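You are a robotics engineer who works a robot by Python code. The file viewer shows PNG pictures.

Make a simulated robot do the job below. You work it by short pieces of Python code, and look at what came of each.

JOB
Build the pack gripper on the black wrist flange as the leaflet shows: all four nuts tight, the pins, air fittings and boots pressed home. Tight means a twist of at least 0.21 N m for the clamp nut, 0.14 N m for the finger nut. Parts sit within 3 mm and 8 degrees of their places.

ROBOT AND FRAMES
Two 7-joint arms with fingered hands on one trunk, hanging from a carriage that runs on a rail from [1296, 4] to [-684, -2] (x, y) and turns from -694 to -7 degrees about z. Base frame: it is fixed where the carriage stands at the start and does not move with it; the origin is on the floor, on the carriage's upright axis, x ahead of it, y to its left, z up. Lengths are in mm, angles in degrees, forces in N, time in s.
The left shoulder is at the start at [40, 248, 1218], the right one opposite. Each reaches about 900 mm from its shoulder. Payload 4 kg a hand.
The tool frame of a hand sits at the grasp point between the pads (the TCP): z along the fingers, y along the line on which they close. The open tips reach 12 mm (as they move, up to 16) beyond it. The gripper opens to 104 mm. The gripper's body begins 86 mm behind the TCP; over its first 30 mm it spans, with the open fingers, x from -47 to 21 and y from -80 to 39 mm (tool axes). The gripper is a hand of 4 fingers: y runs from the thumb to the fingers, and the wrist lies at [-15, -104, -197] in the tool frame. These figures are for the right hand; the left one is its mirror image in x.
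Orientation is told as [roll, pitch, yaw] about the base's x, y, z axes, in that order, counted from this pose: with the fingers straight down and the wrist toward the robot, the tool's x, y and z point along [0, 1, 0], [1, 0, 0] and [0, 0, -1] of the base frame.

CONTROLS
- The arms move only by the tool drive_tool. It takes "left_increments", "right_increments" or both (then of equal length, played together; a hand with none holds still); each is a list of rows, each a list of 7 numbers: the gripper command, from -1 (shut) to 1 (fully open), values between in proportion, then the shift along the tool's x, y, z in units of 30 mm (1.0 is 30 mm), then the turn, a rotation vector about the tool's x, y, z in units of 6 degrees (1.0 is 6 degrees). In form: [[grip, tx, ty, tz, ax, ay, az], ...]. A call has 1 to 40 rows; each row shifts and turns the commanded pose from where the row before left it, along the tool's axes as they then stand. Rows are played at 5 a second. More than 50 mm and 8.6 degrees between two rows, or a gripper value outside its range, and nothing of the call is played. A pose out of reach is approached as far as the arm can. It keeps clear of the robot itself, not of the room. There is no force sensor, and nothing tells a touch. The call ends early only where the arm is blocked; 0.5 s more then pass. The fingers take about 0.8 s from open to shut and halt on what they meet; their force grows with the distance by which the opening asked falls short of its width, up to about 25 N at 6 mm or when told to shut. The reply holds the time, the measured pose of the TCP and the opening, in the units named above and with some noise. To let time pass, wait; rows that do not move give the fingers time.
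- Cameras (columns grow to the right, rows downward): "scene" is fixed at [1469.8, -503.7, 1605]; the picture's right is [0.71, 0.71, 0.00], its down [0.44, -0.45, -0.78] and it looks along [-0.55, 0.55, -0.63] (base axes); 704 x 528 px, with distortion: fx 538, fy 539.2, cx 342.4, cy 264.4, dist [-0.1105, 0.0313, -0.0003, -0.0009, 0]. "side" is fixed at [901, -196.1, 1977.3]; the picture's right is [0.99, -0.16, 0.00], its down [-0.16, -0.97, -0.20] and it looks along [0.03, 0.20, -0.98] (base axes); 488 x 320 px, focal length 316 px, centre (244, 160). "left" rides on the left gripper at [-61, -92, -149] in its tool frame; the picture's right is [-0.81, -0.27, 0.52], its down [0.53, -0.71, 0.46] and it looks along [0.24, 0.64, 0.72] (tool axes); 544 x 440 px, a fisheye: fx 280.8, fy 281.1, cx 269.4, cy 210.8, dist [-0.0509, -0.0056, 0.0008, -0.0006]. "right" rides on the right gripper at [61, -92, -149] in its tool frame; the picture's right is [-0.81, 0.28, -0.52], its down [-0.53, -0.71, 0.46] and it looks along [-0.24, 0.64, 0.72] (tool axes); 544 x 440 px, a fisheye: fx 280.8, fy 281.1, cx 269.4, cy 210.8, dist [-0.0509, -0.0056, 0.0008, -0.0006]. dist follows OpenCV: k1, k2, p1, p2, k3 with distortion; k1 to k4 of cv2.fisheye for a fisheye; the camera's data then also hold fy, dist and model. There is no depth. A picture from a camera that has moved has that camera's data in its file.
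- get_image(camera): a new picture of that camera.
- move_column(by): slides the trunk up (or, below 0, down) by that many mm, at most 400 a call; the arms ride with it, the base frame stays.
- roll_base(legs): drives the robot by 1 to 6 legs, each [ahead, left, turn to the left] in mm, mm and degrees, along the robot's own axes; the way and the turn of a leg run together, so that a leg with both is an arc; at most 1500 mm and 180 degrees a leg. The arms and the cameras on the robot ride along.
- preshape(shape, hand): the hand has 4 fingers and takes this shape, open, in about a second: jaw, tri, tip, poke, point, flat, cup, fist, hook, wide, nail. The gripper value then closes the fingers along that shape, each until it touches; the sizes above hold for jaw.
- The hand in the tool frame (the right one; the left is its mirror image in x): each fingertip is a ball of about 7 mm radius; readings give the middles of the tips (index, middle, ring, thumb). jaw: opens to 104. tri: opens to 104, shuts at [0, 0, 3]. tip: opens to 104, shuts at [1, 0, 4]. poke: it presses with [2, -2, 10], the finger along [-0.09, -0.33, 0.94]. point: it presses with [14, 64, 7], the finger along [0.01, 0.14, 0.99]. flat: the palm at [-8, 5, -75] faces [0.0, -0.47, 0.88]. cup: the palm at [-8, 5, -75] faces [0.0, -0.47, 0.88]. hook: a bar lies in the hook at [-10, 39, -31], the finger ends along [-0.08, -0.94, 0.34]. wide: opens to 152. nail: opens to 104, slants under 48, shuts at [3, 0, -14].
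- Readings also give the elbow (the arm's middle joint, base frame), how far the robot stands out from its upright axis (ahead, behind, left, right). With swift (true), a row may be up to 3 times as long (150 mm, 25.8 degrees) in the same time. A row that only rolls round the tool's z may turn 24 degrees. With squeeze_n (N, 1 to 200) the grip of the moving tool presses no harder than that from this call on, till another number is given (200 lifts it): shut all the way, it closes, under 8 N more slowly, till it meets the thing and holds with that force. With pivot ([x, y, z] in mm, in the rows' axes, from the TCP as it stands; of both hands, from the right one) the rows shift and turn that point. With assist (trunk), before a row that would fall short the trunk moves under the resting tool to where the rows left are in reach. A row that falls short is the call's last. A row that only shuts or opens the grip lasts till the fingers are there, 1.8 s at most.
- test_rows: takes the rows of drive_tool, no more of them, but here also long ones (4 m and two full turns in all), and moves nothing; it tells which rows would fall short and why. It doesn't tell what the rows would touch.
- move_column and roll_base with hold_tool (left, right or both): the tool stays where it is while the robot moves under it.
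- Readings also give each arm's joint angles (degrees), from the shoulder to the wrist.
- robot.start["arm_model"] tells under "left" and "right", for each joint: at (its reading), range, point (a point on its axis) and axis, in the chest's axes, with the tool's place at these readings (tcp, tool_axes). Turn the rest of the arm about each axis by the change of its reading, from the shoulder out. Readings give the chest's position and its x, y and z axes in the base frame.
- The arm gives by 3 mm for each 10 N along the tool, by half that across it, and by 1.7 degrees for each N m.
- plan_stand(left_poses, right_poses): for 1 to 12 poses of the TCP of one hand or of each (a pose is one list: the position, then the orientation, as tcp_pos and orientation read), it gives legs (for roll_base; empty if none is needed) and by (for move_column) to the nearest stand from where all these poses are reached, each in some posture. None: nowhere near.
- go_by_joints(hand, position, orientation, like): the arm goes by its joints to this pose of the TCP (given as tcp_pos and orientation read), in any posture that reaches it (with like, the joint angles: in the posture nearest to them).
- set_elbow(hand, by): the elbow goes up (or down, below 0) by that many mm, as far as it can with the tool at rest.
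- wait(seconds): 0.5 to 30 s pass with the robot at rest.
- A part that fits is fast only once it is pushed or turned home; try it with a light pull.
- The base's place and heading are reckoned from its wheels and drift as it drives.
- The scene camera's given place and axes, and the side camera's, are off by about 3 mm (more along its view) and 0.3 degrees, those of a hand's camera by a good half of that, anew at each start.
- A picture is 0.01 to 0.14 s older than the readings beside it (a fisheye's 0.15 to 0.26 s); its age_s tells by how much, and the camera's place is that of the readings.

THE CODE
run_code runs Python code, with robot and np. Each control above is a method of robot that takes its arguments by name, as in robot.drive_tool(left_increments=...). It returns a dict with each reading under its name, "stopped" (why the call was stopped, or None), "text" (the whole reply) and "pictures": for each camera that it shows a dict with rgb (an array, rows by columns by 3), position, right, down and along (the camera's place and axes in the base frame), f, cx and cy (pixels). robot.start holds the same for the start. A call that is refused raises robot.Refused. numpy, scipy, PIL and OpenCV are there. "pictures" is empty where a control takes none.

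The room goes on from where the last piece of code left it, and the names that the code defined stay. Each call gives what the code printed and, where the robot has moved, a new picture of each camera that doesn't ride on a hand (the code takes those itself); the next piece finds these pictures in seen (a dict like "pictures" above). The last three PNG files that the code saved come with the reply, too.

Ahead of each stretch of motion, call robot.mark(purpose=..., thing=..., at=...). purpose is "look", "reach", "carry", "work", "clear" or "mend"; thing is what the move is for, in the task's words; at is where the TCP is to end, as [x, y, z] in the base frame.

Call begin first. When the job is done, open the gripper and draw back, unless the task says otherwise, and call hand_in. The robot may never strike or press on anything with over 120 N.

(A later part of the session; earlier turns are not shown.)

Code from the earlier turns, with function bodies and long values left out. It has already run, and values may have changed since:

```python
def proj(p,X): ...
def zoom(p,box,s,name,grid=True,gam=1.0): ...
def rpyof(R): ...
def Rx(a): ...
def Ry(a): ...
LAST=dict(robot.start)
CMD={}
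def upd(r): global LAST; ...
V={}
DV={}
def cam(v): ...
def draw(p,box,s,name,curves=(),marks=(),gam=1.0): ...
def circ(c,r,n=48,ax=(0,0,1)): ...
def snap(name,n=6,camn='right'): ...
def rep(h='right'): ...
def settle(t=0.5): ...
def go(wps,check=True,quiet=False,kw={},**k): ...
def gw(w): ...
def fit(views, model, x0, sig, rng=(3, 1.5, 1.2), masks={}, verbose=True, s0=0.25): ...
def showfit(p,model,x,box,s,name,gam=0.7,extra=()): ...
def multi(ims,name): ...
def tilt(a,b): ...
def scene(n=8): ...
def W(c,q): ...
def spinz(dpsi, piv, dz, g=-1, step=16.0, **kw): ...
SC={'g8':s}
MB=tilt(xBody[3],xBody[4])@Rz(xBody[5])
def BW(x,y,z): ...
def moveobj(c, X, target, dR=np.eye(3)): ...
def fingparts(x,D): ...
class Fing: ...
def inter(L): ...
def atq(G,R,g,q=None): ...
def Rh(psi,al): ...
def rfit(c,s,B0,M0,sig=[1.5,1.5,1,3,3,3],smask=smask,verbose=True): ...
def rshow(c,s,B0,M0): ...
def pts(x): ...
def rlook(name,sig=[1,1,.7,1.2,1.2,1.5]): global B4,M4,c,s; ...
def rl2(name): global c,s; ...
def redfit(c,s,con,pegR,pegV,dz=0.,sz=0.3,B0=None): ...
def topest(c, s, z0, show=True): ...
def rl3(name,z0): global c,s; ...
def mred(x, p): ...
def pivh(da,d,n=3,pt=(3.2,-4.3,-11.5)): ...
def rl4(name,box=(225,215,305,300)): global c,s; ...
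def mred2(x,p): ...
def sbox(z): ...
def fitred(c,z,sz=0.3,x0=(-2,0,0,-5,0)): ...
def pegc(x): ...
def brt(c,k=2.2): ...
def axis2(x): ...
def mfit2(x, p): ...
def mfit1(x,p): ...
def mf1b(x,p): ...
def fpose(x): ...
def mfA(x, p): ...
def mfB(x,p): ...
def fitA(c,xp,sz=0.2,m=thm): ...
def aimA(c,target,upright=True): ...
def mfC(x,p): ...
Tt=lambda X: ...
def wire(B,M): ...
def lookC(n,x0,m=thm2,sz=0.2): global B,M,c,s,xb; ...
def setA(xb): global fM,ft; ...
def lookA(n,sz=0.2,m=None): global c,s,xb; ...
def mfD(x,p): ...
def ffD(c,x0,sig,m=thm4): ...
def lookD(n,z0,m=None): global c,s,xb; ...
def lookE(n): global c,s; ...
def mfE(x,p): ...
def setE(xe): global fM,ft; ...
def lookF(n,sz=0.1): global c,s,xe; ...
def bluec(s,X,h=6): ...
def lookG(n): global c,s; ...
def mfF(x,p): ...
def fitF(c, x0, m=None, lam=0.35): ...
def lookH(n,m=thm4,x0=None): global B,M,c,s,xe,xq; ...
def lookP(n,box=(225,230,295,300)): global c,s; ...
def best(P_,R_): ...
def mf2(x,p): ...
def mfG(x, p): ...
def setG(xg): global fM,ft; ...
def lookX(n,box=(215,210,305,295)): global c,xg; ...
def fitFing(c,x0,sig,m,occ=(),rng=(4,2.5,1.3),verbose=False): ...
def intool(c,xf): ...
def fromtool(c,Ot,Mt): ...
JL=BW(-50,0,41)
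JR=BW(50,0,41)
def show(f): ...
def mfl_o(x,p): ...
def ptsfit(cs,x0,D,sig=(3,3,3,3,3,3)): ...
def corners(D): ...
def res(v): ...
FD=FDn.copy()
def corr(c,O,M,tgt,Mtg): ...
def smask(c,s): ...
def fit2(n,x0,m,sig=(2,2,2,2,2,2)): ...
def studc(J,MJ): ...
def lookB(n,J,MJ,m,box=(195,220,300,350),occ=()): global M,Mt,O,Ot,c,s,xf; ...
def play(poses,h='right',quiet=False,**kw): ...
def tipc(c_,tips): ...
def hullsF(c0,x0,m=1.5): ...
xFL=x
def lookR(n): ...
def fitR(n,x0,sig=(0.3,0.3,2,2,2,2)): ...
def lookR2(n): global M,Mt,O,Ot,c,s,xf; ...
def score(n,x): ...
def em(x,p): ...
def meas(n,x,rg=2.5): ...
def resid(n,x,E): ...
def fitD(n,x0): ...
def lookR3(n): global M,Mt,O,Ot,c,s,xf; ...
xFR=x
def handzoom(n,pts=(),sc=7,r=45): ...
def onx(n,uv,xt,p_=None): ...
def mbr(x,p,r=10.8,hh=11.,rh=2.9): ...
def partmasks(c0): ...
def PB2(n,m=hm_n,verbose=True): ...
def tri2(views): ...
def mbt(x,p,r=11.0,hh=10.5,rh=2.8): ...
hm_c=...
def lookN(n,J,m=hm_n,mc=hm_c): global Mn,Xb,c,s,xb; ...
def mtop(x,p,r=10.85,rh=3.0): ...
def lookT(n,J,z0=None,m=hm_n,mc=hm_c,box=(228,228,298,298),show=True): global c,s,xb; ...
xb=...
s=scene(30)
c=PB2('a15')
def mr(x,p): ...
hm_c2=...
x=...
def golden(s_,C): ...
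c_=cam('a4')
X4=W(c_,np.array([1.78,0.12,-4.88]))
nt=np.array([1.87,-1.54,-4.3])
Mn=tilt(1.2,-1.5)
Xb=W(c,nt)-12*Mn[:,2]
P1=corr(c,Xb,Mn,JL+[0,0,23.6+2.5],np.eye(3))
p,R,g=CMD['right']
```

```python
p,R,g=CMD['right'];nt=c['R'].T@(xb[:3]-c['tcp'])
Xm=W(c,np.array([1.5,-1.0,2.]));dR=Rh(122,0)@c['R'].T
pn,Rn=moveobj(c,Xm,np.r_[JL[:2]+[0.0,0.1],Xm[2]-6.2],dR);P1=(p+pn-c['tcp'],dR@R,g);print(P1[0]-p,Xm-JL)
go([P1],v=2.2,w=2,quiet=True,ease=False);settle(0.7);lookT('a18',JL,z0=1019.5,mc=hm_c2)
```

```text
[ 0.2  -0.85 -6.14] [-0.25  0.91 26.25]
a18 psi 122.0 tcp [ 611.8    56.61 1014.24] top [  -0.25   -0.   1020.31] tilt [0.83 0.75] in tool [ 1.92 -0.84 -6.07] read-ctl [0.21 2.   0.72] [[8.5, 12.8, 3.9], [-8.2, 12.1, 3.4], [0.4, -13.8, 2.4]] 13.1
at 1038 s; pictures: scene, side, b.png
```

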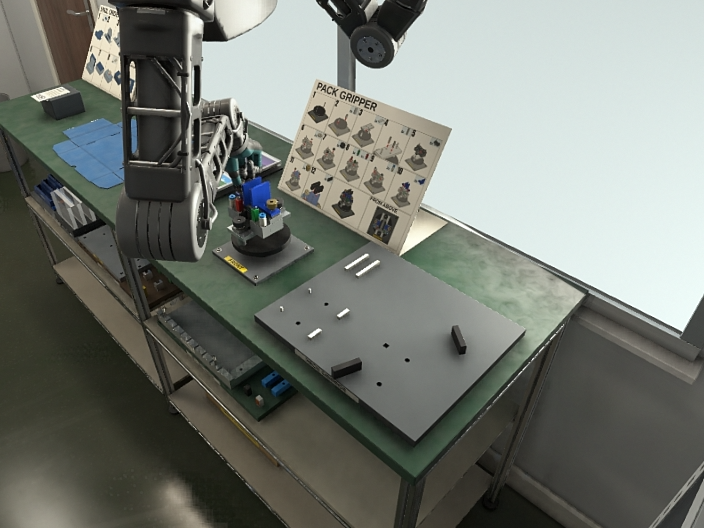

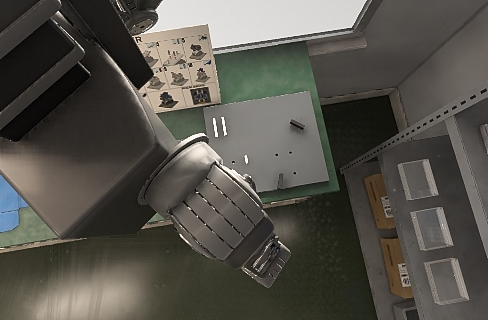

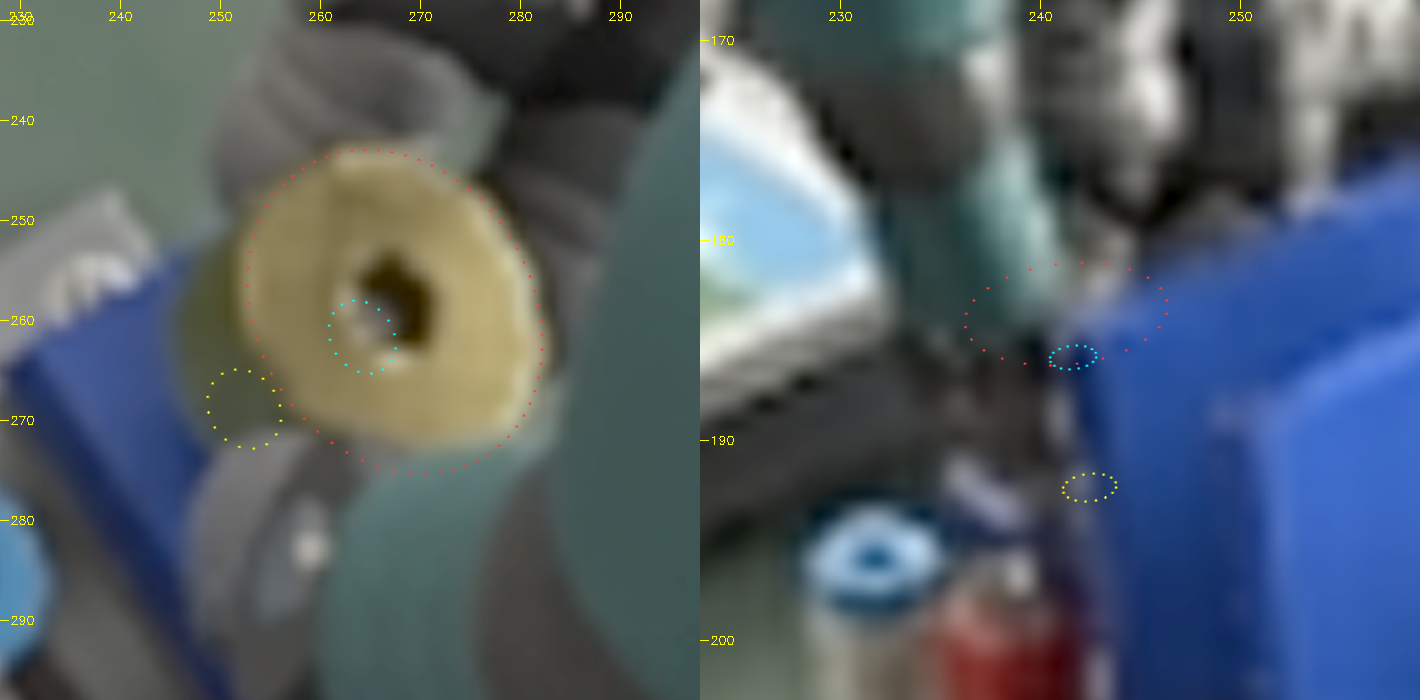

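```python
robot.mark(purpose='work',thing='second brass finger nut',at=[611,55,1014])
PVn=np.array([1.9,-0.9])+[-0.5,1.4]
spinz(-32,PVn,0,g=CMD['right'][2],step=11.);settle(0.7);lookT('a19',JL,z0=1019.8,mc=hm_c2)
u=proj(s,JL+[15,0,45])[0].astype(int)
multi([draw(c,(130,130,380,400),2.8,'a.png',[q[0] for q in Fing(xFL)(xFL,c)],gam=0.7),draw(s,(u[0]-27,u[1]-30,u[0]+27,u[1]+24),14,'a.png',[q[0] for q in Fing(xFL)(xFL,s)],marks=[W(c,np.array(q,float)) for q in ((-37,20,-36),(-37,20,-29),(-30,-3,-40))],gam=0.6)],'a.png');
```

```text
a19 psi 90.1 tcp [ 611.93   55.98 1014.32] top [  -0.17    0.07 1019.73] tilt [ 2.16 -1.35] in tool [ 1.22 -0.98 -5.41] read-ctl [-0.25  0.83 -0.65] [[8.8, 13.4, 5.4], [-9.4, 14.1, 4.0], [0.4, -16.2, 3.2]] 13.0
at 1040 s; pictures: scene, side, b.png, a.png
```

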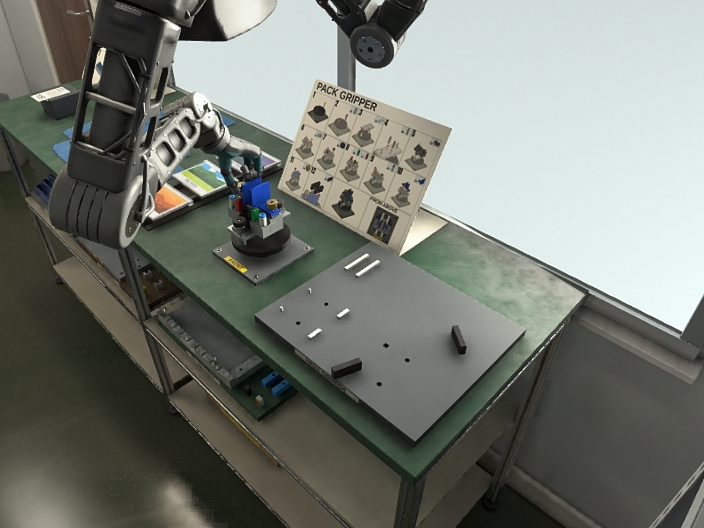

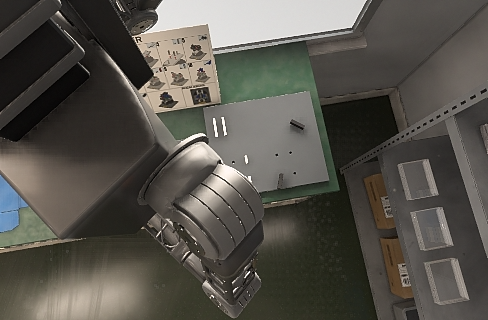

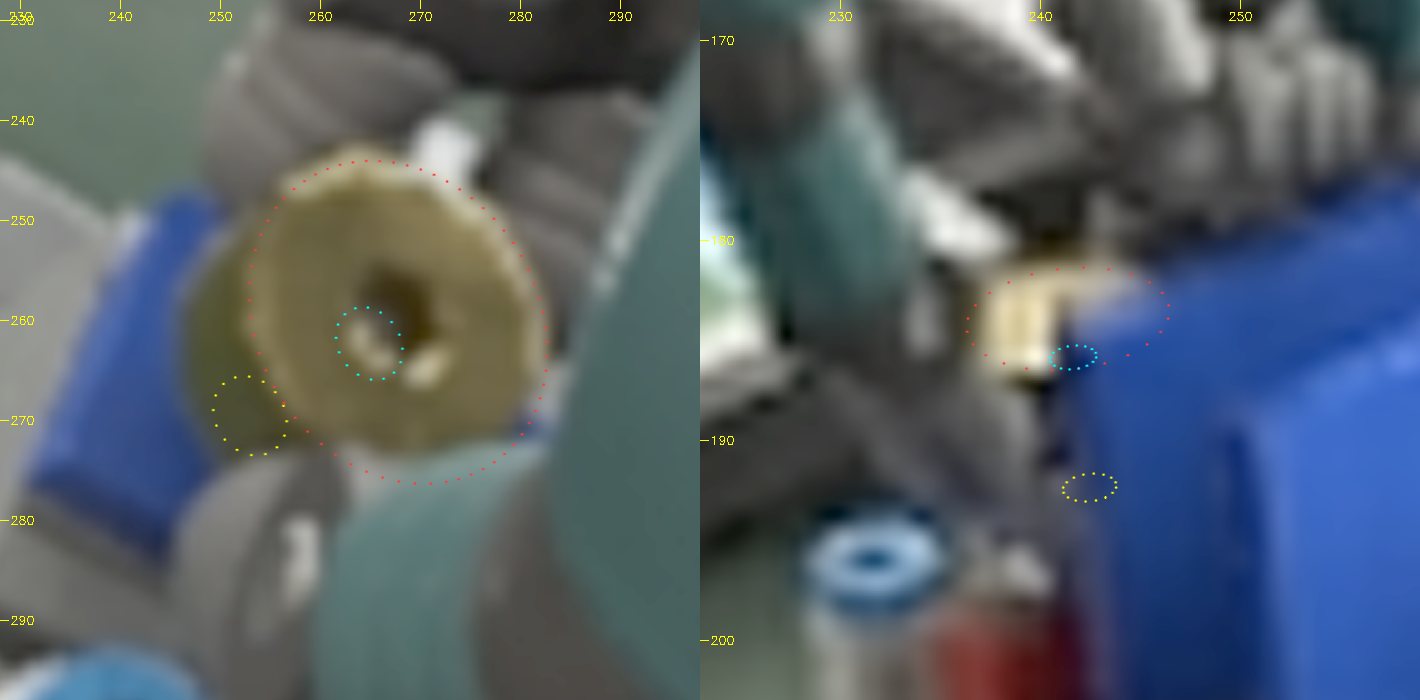

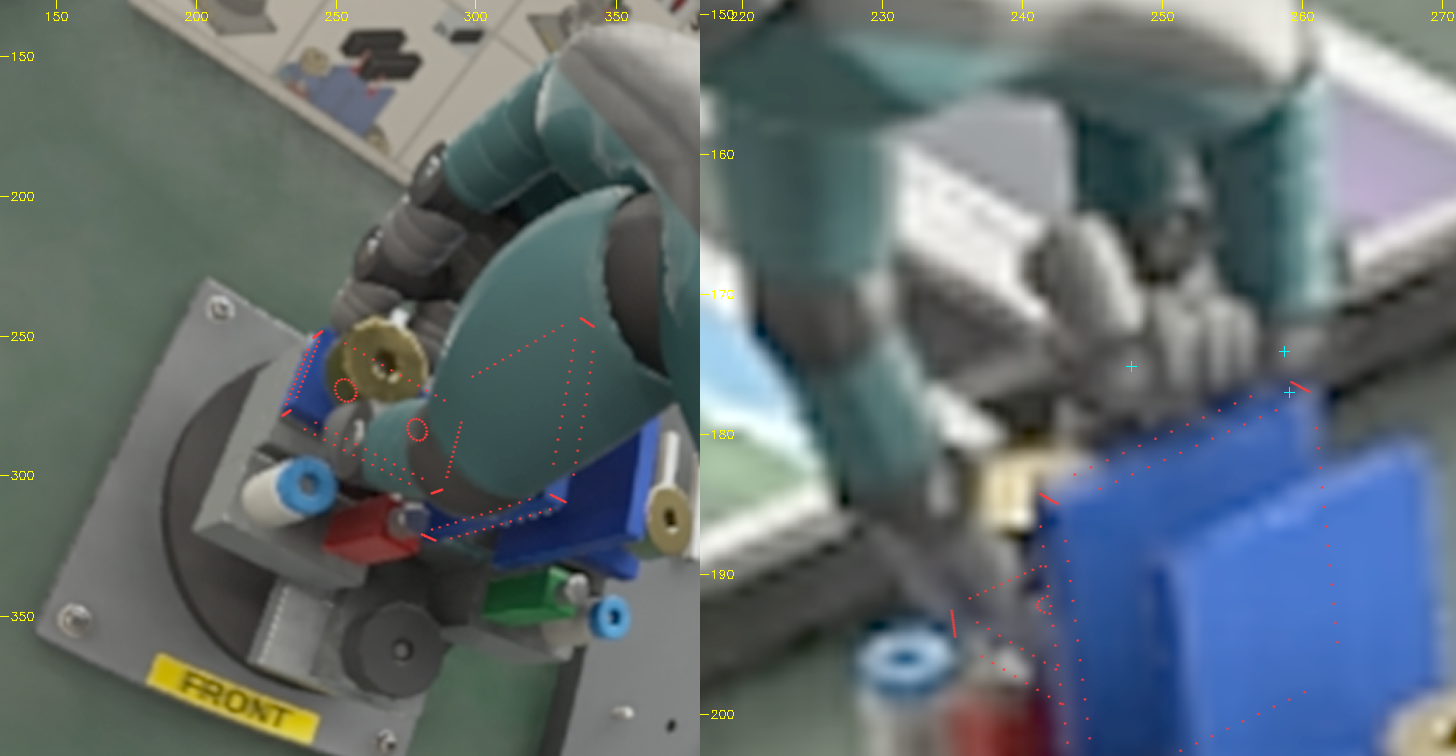

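```python
p,R,g=CMD['right']
play([(p+[0,0,1.6],R,g),(p+[0,0,3.2],R,g)],quiet=True);settle(0.7);lookT('a20',JL,z0=1020.5,mc=hm_c2)
for k in V:
    if k[0] in 'rk' and k[1:].isdigit(): print(k,rpyof(V[k]['R']).round(0),V[k].get('tips'))
```

```text
a20 psi 90.1 tcp [ 612.58   56.08 1016.58] top [  -0.09    0.03 1019.29] tilt [ 1.19 -1.81] in tool [ 1.79 -1.12 -2.72] read-ctl [-1.57 -0.06  0.32] [[8.9, 14.1, 5.1], [-9.4, 14.1, 4.0], [0.4, -16.2, 3.2]] 12.9
r1 [ 33.  -0. 116.] [[1.5, 13.9, 3.8], [-9.0, -3.9, -46.5], [-24.4, -7.7, -54.4], [0.6, -15.6, 2.6]]
r2 [ 33.  -0. 116.] [[0.4, 13.0, 4.4], [-9.0, -3.9, -46.5], [-24.4, -7.7, -54.4], [0.8, -15.8, 2.7]]
r3 [ 33.  -0. 116.] [[2.4, 5.1, 3.3], [-9.0, -4.0, -50.3], [-24.8, -7.5, -59.1], [0.8, -9.0, 3.0]]
r4 [ 33.  -0. 116.] [[2.0, 2.3, 4.5], [-8.6, -3.1, -56.2], [-25.0, -5.2, -63.5], [0.0, -6.5, 1.8]]
r5 [ -0.  -0. 116.] [[2.6, 15.1, -14.7], [-9.3, -4.0, -47.3], [-24.7, -6.6, -56.4], [3.3, -17.8, -14.1]]
r6 [ -0.   0. 117.] [[3.2, 16.2, -13.9], [-9.3, -4.0, -47.3], [-25.2, -6.4, -55.0], [2.1, -17.4, -15.1]]
r7 [ -0.   0. 117.] [[3.3, 6.1, -13.6], [-8.7, -3.5, -57.5], [-25.5, -4.9, -63.3], [2.3, -11.2, -15.0]]
r8 [-90.   0. 100.] [[3.3, 6.1, -13.6], [-8.7, -3.5, -57.5], [-25.5, -4.9, -63.3], [2.3, -11.2, -15.0]]
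r9 [-90.  -2. 100.] [[3.3, 6.1, -13.6], [-8.7, -3.5, -57.5], [-25.5, -4.9, -63.3], [2.3, -11.2, -15.0]]
r10 [-90.  -2. 100.] [[3.3, 6.1, -13.6], [-8.7, -3.5, -57.5], [-25.5, -4.9, -63.3], [2.3, -11.2, -15.0]]
r11 [-92.  -2. 100.] [[4.5, 5.6, -14.0], [-8.0, -2.1, -58.1], [-25.5, -3.6, -65.1], [2.3, -11.2, -15.0]]
r12 [-85.  -3. 100.] [[4.0, 5.9, -14.0], [-7.8, -3.6, -56.2], [-24.5, -5.3, -63.5], [2.3, -11.2, -15.0]]
k1 [-0. -0. 90.] [[2.4, 0.4, 3.1], [-9.1, -2.8, -46.3], [-24.9, -7.0, -55.0], [6.0, -2.8, -41.1]]
k2 [ 0. -0. 90.] [[2.7, -2.4, 1.1], [-9.1, -2.8, -46.3], [-24.9, -7.0, -55.0], [6.0, -2.8, -41.1]]
k3 [ 0. -0. 90.] [[4.1, -9.9, -1.7], [-9.1, -2.8, -46.3], [-24.9, -7.0, -55.0], [6.0, -2.8, -41.1]]
k4 [ 0.  0. 90.] [[1.7, -1.3, 2.4], [-9.1, -2.8, -46.3], [-24.9, -7.0, -55.0], [6.0, -2.8, -41.1]]
k5 [ 0. -0. 50.] [[-0.2, 57.0, 1.9], [-9.1, -2.8, -46.3], [-24.9, -7.0, -55.0], [0.0, -60.0, 2.0]]
k6 [-4.  6. 50.] [[0.9, 16.0, 3.0], [-9.6, -3.3, -47.2], [-24.5, -6.4, -54.8], [-0.4, -16.9, 3.5]]
k7 [-6. -5. 50.] [[0.8, 8.4, 3.1], [-9.5, -4.1, -54.8], [-24.6, -6.5, -62.7], [0.0, -9.0, 2.2]]
k8 [-6. -5. 50.] [[0.8, 8.4, 3.1], [-9.3, -3.1, -58.6], [-24.9, -3.6, -65.0], [0.0, -9.0, 2.2]]
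k9 [-6. -5. 50.] [[0.8, 8.4, 3.1], [-9.3, -3.1, -58.6], [-24.9, -3.6, -65.0], [0.0, -9.0, 2.2]]
k10 [-6. -5. 50.] [[2.8, 7.9, 4.1], [-9.3, -3.1, -58.6], [-24.9, -3.6, -65.0], [1.3, -10.1, 3.4]]
k11 [-6. -5. 50.] [[2.9, 7.6, 4.2], [-9.3, -3.1, -58.6], [-24.9, -3.6, -65.0], [0.8, -9.1, 1.5]]
at 1041 s; pictures: scene, side, b.png
```

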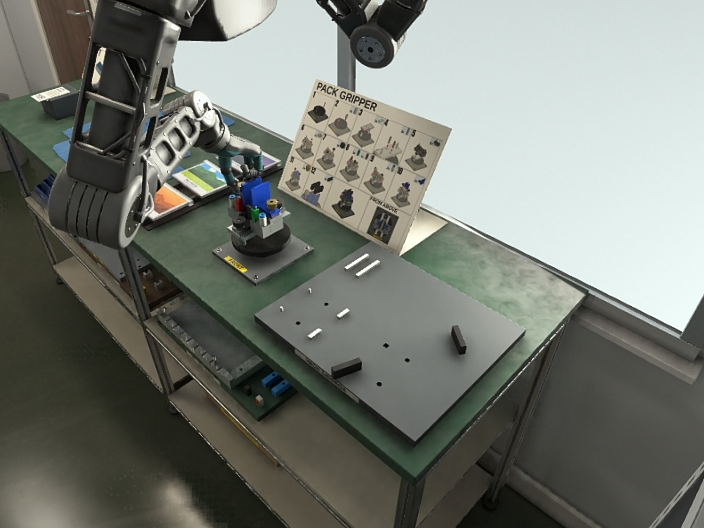

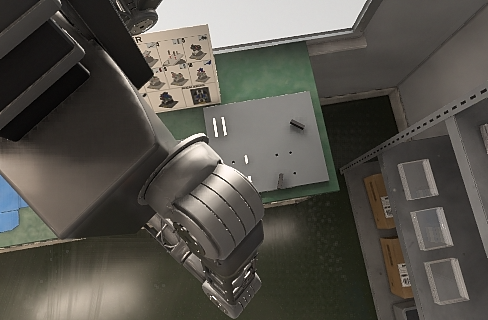

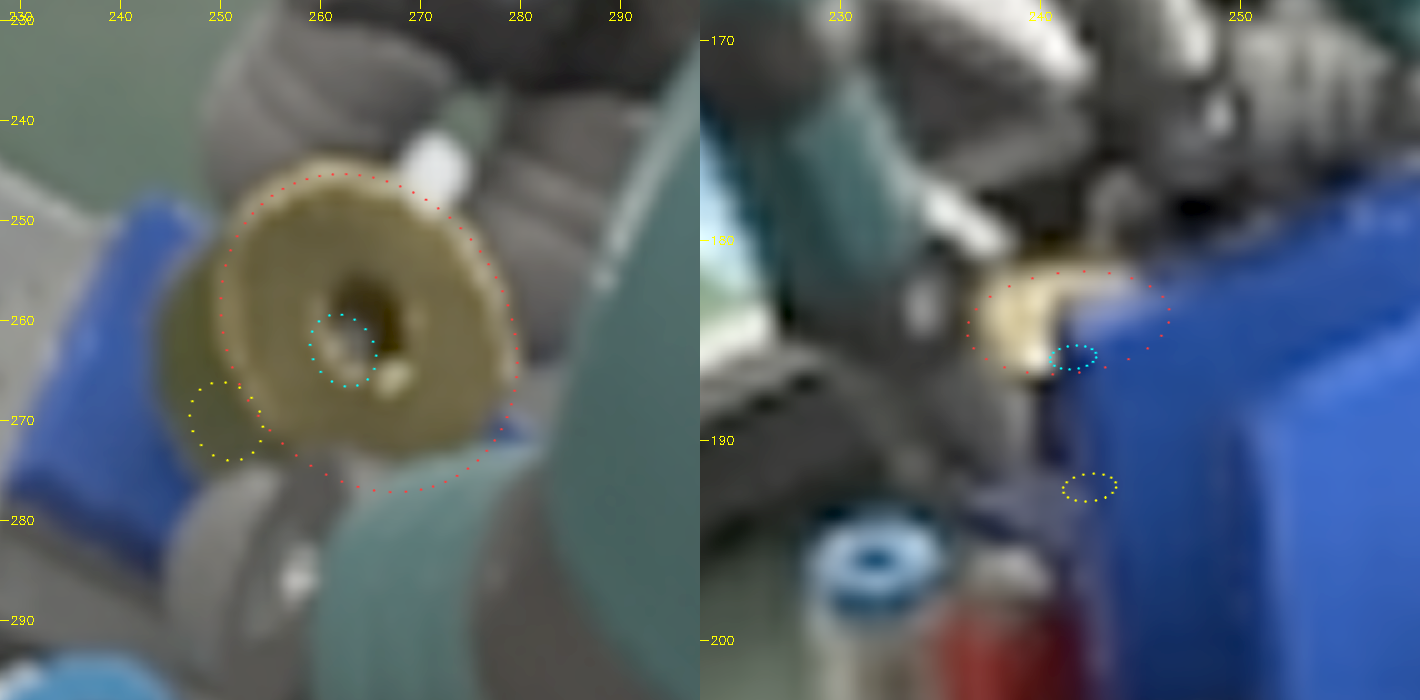

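```python
p,R,g=CMD['right']
robot.mark(purpose='clear',thing='second brass finger nut',at=[590,55,1062])
def Rpk(psi,out,ax=20):
    # finger upright, then leaning by 'out' degrees toward +x
    return Ry(out)@Rh(psi,0)@Rx(-ax)
fd=np.array([-0.07,-0.36,0.93])
for a in (20,-20): print(a,Rpk(90,0,a)@fd)
AXS=20 if abs((Rpk(90,0,20)@fd)[1])<0.1 else -20
RpL=Rpk(90,-18,AXS);print(RpL@fd,best([595,55,1015],RpL)[[0,1,2,3,4,5,6,10]].round(0))
play([(p,R,gw(22)),(p+[0,0,3],R,gw(25)),(p+[-1,0,11],R,gw(25))],quiet=True,squeeze_n=200)
go([(p+[-6,0,24],R,gw(25)),(p+[-24,0,44],RpL,gw(25))],v=16,w=6,quiet=True)
upd(robot.preshape(shape='poke',hand='right'));CMD['right'][2]=1.0;settle(0.5);rep()
snap('a21',8);s=scene(30);SC['a21']=s;c=cam('a21')
multi([zoom(c,(120,120,420,420),2.6,'b.png',gam=0.7),handzoom('a21',[],8,48)],'b.png');
```

```text
20 [ 0.07 -0.02 -1.  ]
-20 [ 0.07 -0.66 -0.75]
[ 0.37 -0.02 -0.93] [-21.  22. -99.  98. -84. -61.  63.  45.]
t 1046.5 tcp [ 589.61   55.46 1060.85] rpy [-18.93 -18.57  96.17] err [ 1.11  1.72 -0.78] [-0.43  0.09 -0.2 ] w 0.0 q [-21.0, 23.3, -101.7, 105.8, -81.4, -65.1, 55.5] Lelb [714.2, 367.3, 1287.1] chest z 1539.0
  tips [[2.1, 0.4, 2.8], [-9.1, -3.1, -46.4], [-25.0, -6.1, -55.2], [7.7, -3.3, -40.9]]
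at 1047 s; pictures: scene, side, a.png, b.png
```

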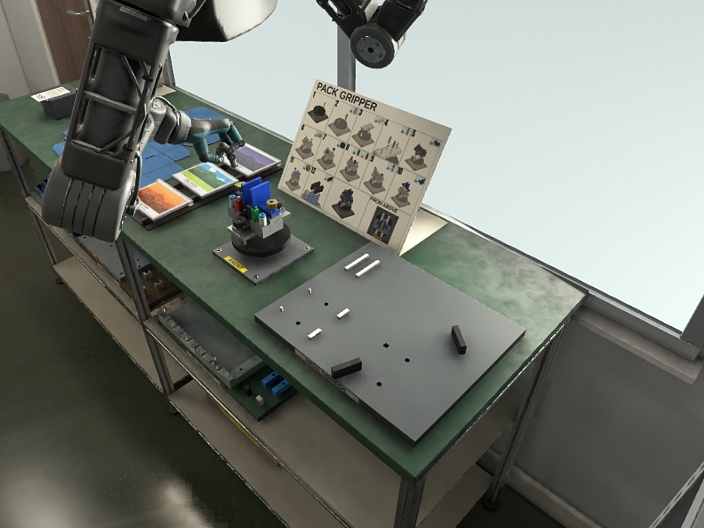

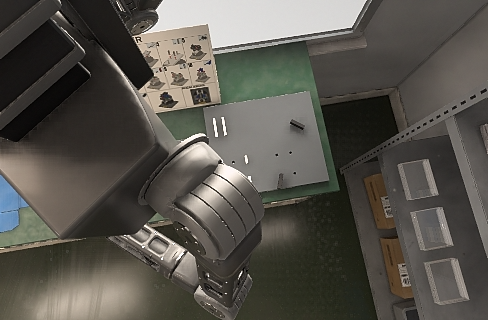

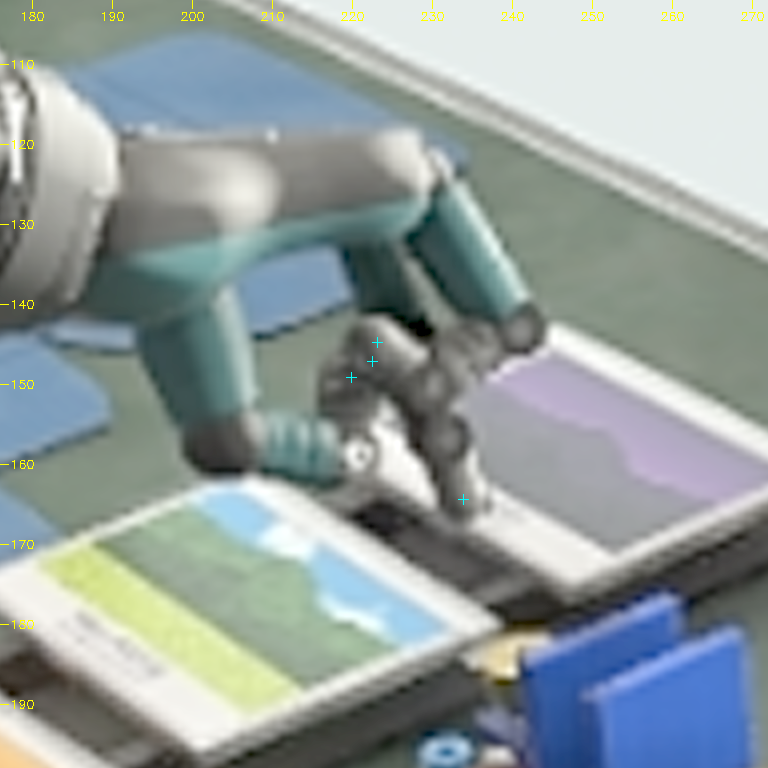

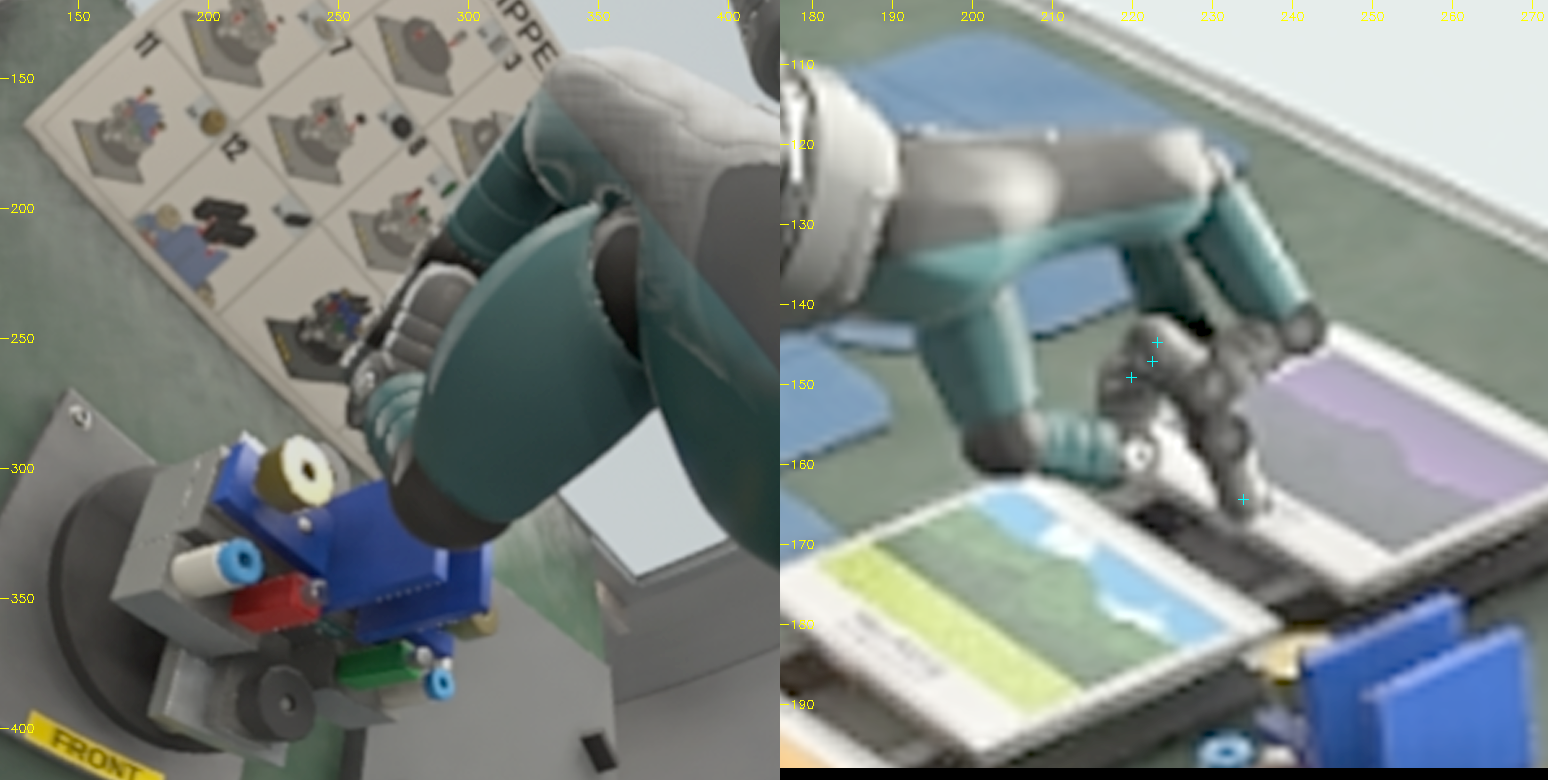

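```python
c=PB2('a21',m=[(250,262),(275,215),(320,150),(345,135),(544,170),(544,440),(400,440),(330,335),(275,335),(262,300)])
for nm,uv,xt in (('thIP',(221,158.7),-3),('thMCP',(203.5,157.5),-3),('ringPIP',(241.3,143),-37),('ringDIP',(229.5,151),-32),('idxDIP',(232.5,156.5),-4),('idxtip',(234,164.5),2),('midPIP',(234,146),-18)):
    print(nm,onx('a21',uv,xt).round(1))
print(onx('a21',(259.5,267.5),14,c),onx('a21',(285,312),12,c))
def segd(P_,A,B):
    d_=B-A;t=np.clip((P_-A)@d_/(d_@d_),0,1);return np.linalg.norm(P_-(A+t[:,None]*d_),axis=1)
def capspts(caps):
    out=[]
    for nm,A,B,r0,r1 in caps:
        for t in np.linspace(0,1,9): out.append((nm,np.array(A,float)*(1-t)+np.array(B,float)*t,r0*(1-t)+r1*t))
    return out
def dbox(P_,C,M_,h): q=np.abs((P_-C)@M_)-np.array(h);return np.linalg.norm(np.maximum(q,0),axis=1)+np.minimum(q.max(1),0)
def dcyl(P_,C,r,z0,z1):
    q=np.c_[np.linalg.norm(P_[:,:2]-C[:2],axis=1)-r,np.abs(P_[:,2]-(z0+z1)/2)-(z1-z0)/2];return np.linalg.norm(np.maximum(q,0),axis=1)+np.minimum(q.max(1),0)
def clear(caps,tcp,R_,ztop=None,skip=()):
    L=capspts(caps);P_=np.array([tcp+R_@q[1] for q in L]);rr=np.array([q[2] for q in L]);ob={}
    for nm,xx in (('L',xFL),('R',xFR)):
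        B_=fingparts(np.r_[xx[:3],0,0,0.66 if nm=='L' else 180.66],FD)[2];ob['foot'+nm]=dbox(P_,*B_[0]);ob['blade'+nm]=dbox(P_,*B_[1])
    for sg,nm in ((-1,'L'),(1,'R')):
        ob['fit'+nm]=dcyl(P_,BW(sg*51.1,-27.8,0),7,976,1002.5);ob['cap'+nm]=dcyl(P_,BW(sg*27,-27.8,0),3.75,976,1010.4);ob['sens'+nm]=dbox(P_,np.r_[BW(sg*27,-27.8,0)[:2],990],MB,[5.9,5.9,14.2])
        ob['stud'+nm]=dcyl(P_,BW(sg*50,0,0),2.5,990,1015)
        if ztop is not None: ob['nut'+nm]=dcyl(P_,BW(sg*50,0,0),10.8,ztop-12,ztop)
    res={}
    for k,d_ in ob.items():
        d_=d_-rr;d_=np.where([(q[0],k[:-1]) in skip for q in L],99,d_);i=d_.argmin();res[k]=(round(float(d_[i]),1),L[i][0])
    return res
capsP=[('idx',(2.3,0.4,3),(4.5,7,-19),7.3,7.8),('idx2',(4.5,7,-19),(9,34,-85),8,9),('th',(7,-3,-41),(6,-15,-21),7.3,9),('th',(6,-15,-21),(4,-44,-38),9,11),('th',(4,-44,-38),(0,-40,-90),11,13),
 ('mid',(-9,-3,-46),(-9,2,-30),7.3,8),('mid',(-9,2,-30),(-9,27,-33),8,9),('ring',(-24,-3,-39),(-28,20,-36),8,9.5),('ring',(-28,20,-36),(-30,30,-84),9.5,10)]
def orbitclear(J,R_,zc,ztop,Rr=16):
    worst={}
    for a in range(0,360,20):
        tip=np.r_[J[:2]+Rr*np.array([np.cos(np.radians(a)),np.sin(np.radians(a))]),zc];r=clear(capsP,tip-R_@np.array([2.3,0.4,3]),R_,ztop,skip=(('idx','nut'),))
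        for k,v in r.items():
            if k not in worst or v[0]<worst[k][0]: worst[k]=v
    return sorted([(v[0],v[1],k) for k,v in worst.items()])[:4]
for out,ax in ((-18,20),(-18,10),(-25,10),(-25,5),(-12,10)): print('L',out,ax,orbitclear(JL,Rpk(90,out,ax),1010,1011.5))
for psi,out,ax in ((90,0,10),(90,10,10),(90,15,10),(90,20,10),(60,15,10),(90,25,5)): print('R',psi,out,ax,orbitclear(JR,Rpk(psi,out,ax),1010,1011.5))
```

```text
a21 dv [ 0.06  0.72 -0.08  0.05 -0.02  0.  ] sd [0.21 0.19 0.22] edges 282 0.21 pts {} tcp [ 589.68   56.18 1060.77] rpy [-18.96 -18.61  96.18]
thIP [ -3.  -19.  -28.3]
thMCP [ -3.  -48.9 -55.8]
ringPIP [-37.   23.8 -36.3]
ringDIP [-32.   -6.1 -39.2]
idxDIP [ -4.    4.9 -14.8]
idxtip [ 2.  -0.2  3. ]
midPIP [-18.   15.1 -34.9]
[ 14.   -22.24 -27.8 ] [ 12.   -53.72 -62.31]
L -18 20 [(1.8, 'idx', 'fitL'), (3.0, 'idx', 'studL'), (3.4, 'idx', 'footL'), (4.8, 'th', 'nutL')]
L -18 10 [(1.8, 'idx', 'fitL'), (2.8, 'idx', 'studL'), (3.4, 'idx', 'footL'), (6.2, 'idx', 'sensL')]
L -25 10 [(1.5, 'idx', 'studL'), (1.8, 'idx', 'fitL'), (3.4, 'idx', 'footL'), (6.2, 'idx', 'sensL')]
L -25 5 [(1.2, 'idx', 'studL'), (1.8, 'idx', 'fitL'), (3.4, 'idx', 'footL'), (6.2, 'idx', 'sensL')]
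L -12 10 [(1.8, 'idx', 'fitL'), (3.4, 'idx', 'footL'), (3.7, 'idx', 'studL'), (5.1, 'ring', 'bladeL')]
R 90 0 10 [(1.7, 'idx', 'fitR'), (3.4, 'idx', 'footR'), (5.3, 'idx', 'studR'), (5.8, 'th', 'bladeR')]
R 90 10 10 [(1.7, 'idx', 'fitR'), (3.4, 'idx', 'footR'), (5.4, 'idx', 'studR'), (6.1, 'idx', 'sensR')]
R 90 15 10 [(1.7, 'idx', 'fitR'), (3.4, 'idx', 'footR'), (4.9, 'idx', 'studR'), (6.1, 'idx', 'sensR')]
R 90 20 10 [(1.7, 'idx', 'fitR'), (3.4, 'idx', 'footR'), (4.2, 'idx', 'studR'), (6.1, 'idx', 'sensR')]
R 60 15 10 [(-3.5, 'th', 'bladeR'), (1.7, 'idx', 'fitR'), (3.4, 'idx', 'footR'), (4.2, 'idx', 'studR')]
R 90 25 5 [(1.7, 'idx', 'fitR'), (3.3, 'idx', 'studR'), (3.4, 'idx', 'footR'), (6.1, 'idx', 'sensR')]
at 1047 s; pictures: none, as the robot has not moved
```

```python
TIP=np.array([2.3,0.4,3.0]);hm_p=[(250,262),(275,215),(320,150),(345,135),(544,170),(544,440),(400,440),(330,335),(275,335),(262,300),(248,285)]
p,R,g=CMD['right'];off=p-c['tcp']
T=np.r_[JL[:2]+[-21.5,0],1016.5]-c['R']@TIP
robot.mark(purpose='reach',thing='second brass finger nut',at=[round(v) for v in T])
go([(T+off,R,g)],v=14,quiet=True);settle(0.7)
def lookP(n,J,z0,show=True):
    global c,s,xb,tipw
    snap(n,8);s=scene(30);SC[n]=s;c=PB2(n,hm_p,verbose=False);tp=np.array(LAST['right_fingertips'][0]);tipw=W(c,tp)
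    xb=fit([c],mtop,np.r_[J[:2],z0,0,0],[0.15,0.15,3,0.5,0.5],rng=(3,2,1.3),masks={0:[hm_p]},verbose=False);nn=[int(e[2].sum()) for e in fit.E]
    d_=tipw[:2]-J[:2];print(n,'dv',DV[n][:3],'tip',tp,'R %.1f az %.0f z %.1f'%(np.hypot(*d_),np.degrees(np.arctan2(d_[1],d_[0]))%360,tipw[2]),'cmd-true',CMD['right'][0]-c['tcp'],'nut top',xb[:3]-np.r_[J[:2],0],nn)
    us=proj(s,J+[0,0,22])[0].astype(int);u=proj(c,xb[:3])[0].astype(int);ex=[(circ(J+[0,0,23.6],2.5,16),(0,255,255))]
    if show: multi([showfit(c,mtop,xb,(u[0]-45,u[1]-45,u[0]+45,u[1]+45),7.8,'b.png',gam=0.6,extra=ex),draw(s,(us[0]-22,us[1]-22,us[0]+22,us[1]+22),16,'b.png',[circ(xb[:3],10.85,24)]+ex,marks=[tipw],gam=0.7)],'b.png')
lookP('a22',JL,1019.5)
```

```text
a22 dv [ 0.33  1.57 -0.64] tip [2.1 0.4 2.8] R 21.6 az 179 z 1016.7 cmd-true [-0.96 -3.01  0.87] nut top [   0.     0.  1019.5] [0, 0]
at 1049 s; pictures: scene, side, b.png
```

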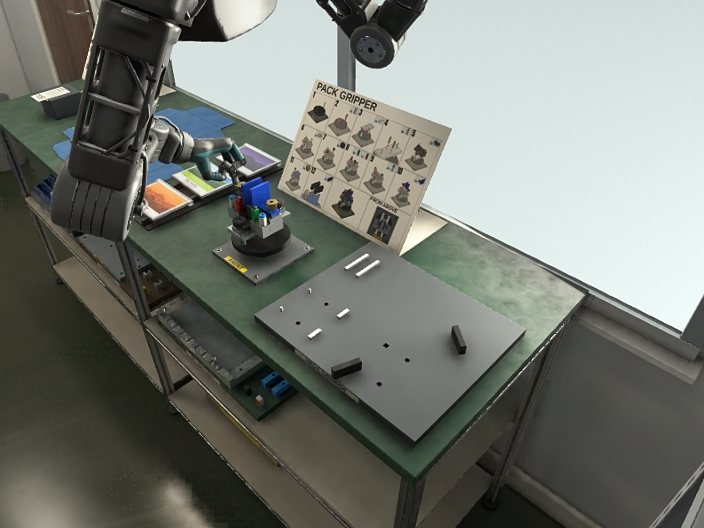

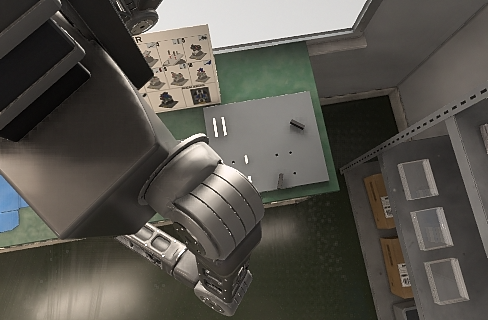

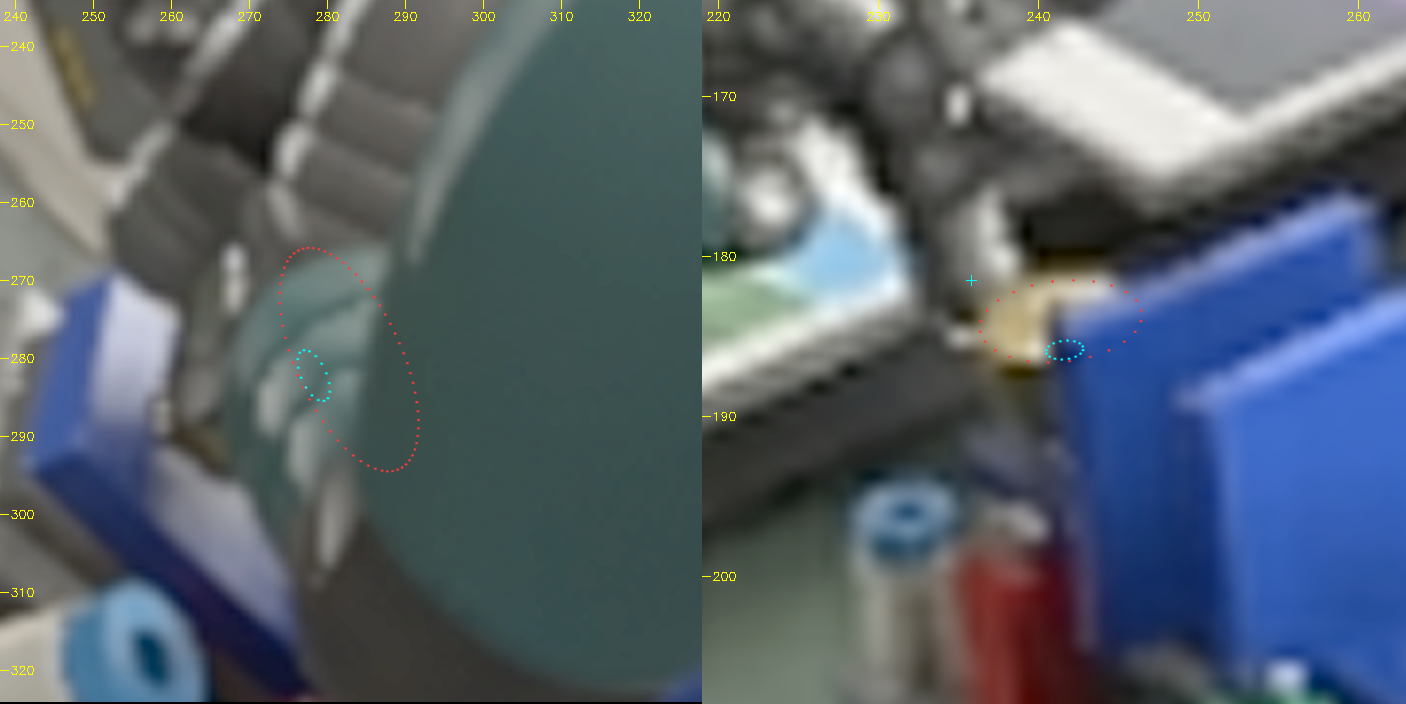

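```python
OFF=CMD['right'][0]-c['tcp'];Rtrue=c['R'].copy()
def orb(J,a0,a1,z0,z1,Rr,step=22.5,r0=None,cen=(0.4,0)):
    n=int(np.ceil(abs(a1-a0)/step));p,R,g=CMD['right'];ps=[]
    for i in range(1,n+1):
        t=i/n;a=np.radians(a0+(a1-a0)*t);rr=Rr if r0 is None or i>2 else r0+(Rr-r0)*i/2.
        ps.append((np.r_[J[:2]+cen+rr*np.array([np.cos(a),np.sin(a)]),z0+(z1-z0)*t]-Rtrue@TIP+OFF,R,g))
    return ps
robot.mark(purpose='work',thing='second brass finger nut',at=[611,55,1013])
play(orb(JL,180,10,1016.5,1016.2,15.8,step=19,r0=21.5),quiet=True);settle(0.6);lookP('a23',JL,1019)
```

```text
a23 dv [-0.28 -0.    0.65] tip [1.7 1.9 4.5] R 17.4 az 17 z 1016.3 cmd-true [-0.86 -3.3   0.14] nut top [  -0.22    0.11 1019.86] [24, 19]
at 1051 s; pictures: scene, side, b.png
```

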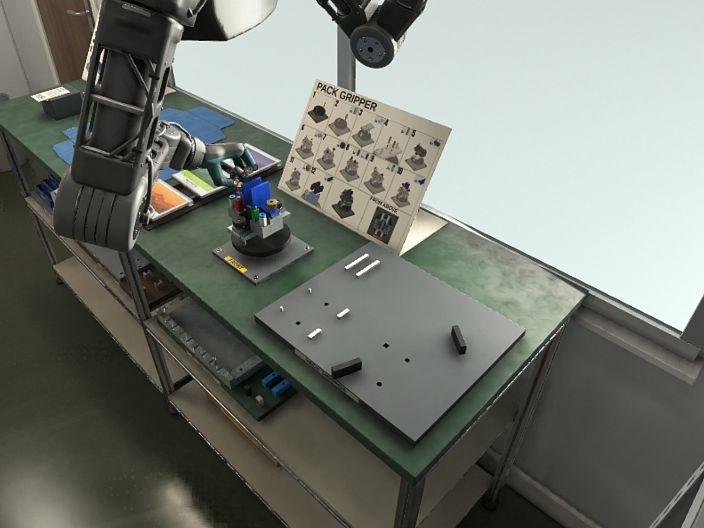

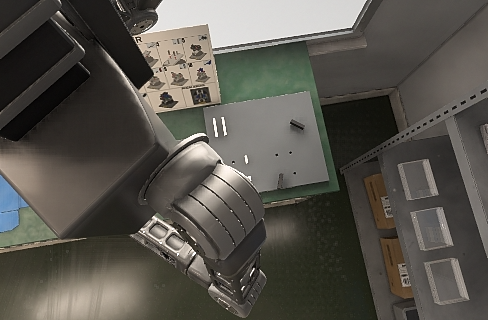

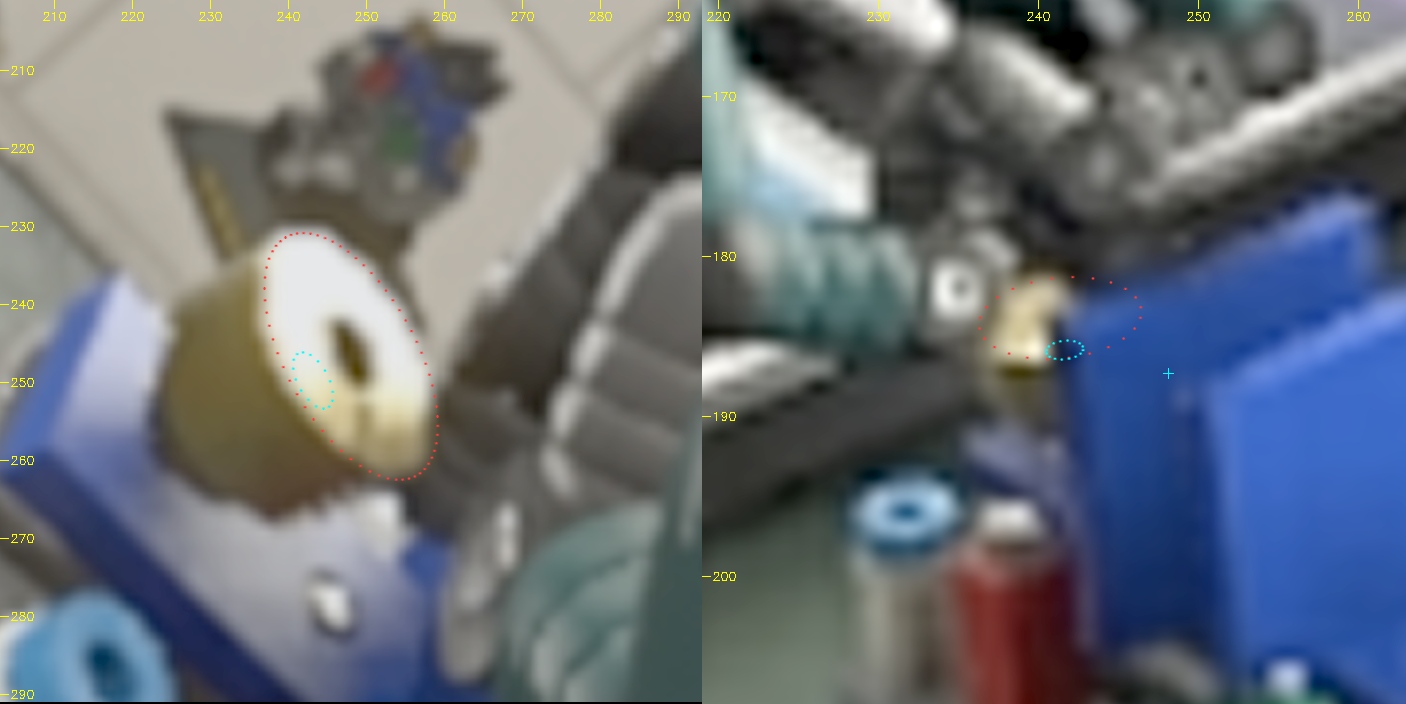

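```python
play(orb(JL,10,-350,1016.2,1015.0,15.6,step=22.5),quiet=True);settle(0.6);lookP('a24',JL,1018.7)
```

```text
a24 dv [-0.62  1.44  0.47] tip [ 2.  -0.3  3.8] R 17.3 az 9 z 1015.6 cmd-true [-1.7  -3.39 -0.59] nut top [  -0.26    0.12 1019.38] [25, 20]
at 1056 s; pictures: scene, side, b.png
```

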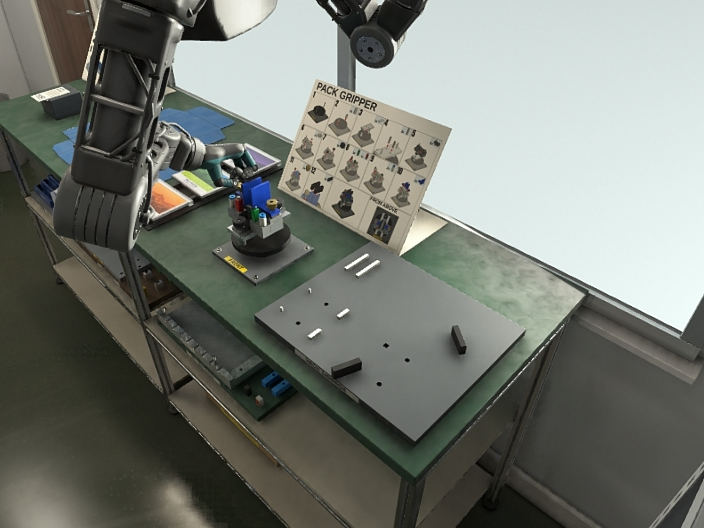

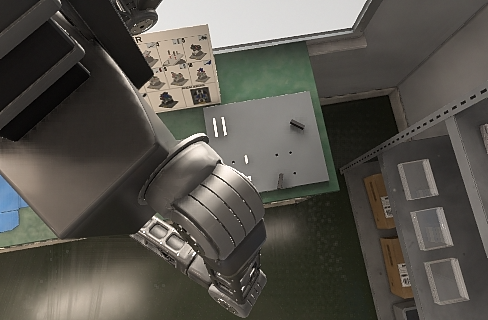

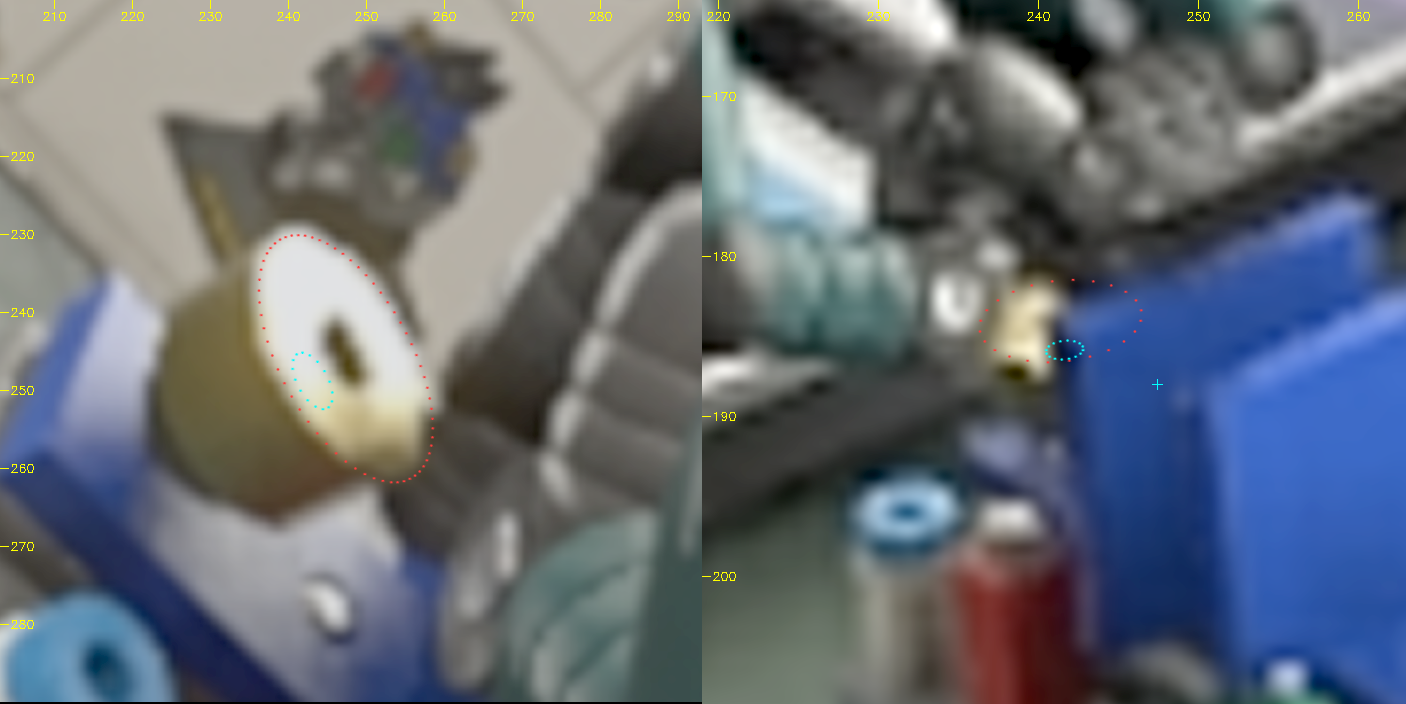

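```python
OFF=np.array([-1.3,-3.2,0.0])
play(orb(JL,10,-350,1015.0,1014.0,14.2,step=22.5),quiet=True);settle(0.6);lookP('a25',JL,1018.2)
```

```text
a25 dv [-0.46  0.97  0.75] tip [1.6 1.7 3.6] R 17.2 az 14 z 1014.8 cmd-true [-2.88 -3.32 -0.67] nut top [  -0.28    0.13 1018.95] [23, 20]
at 1060 s; pictures: scene, side, b.png
```

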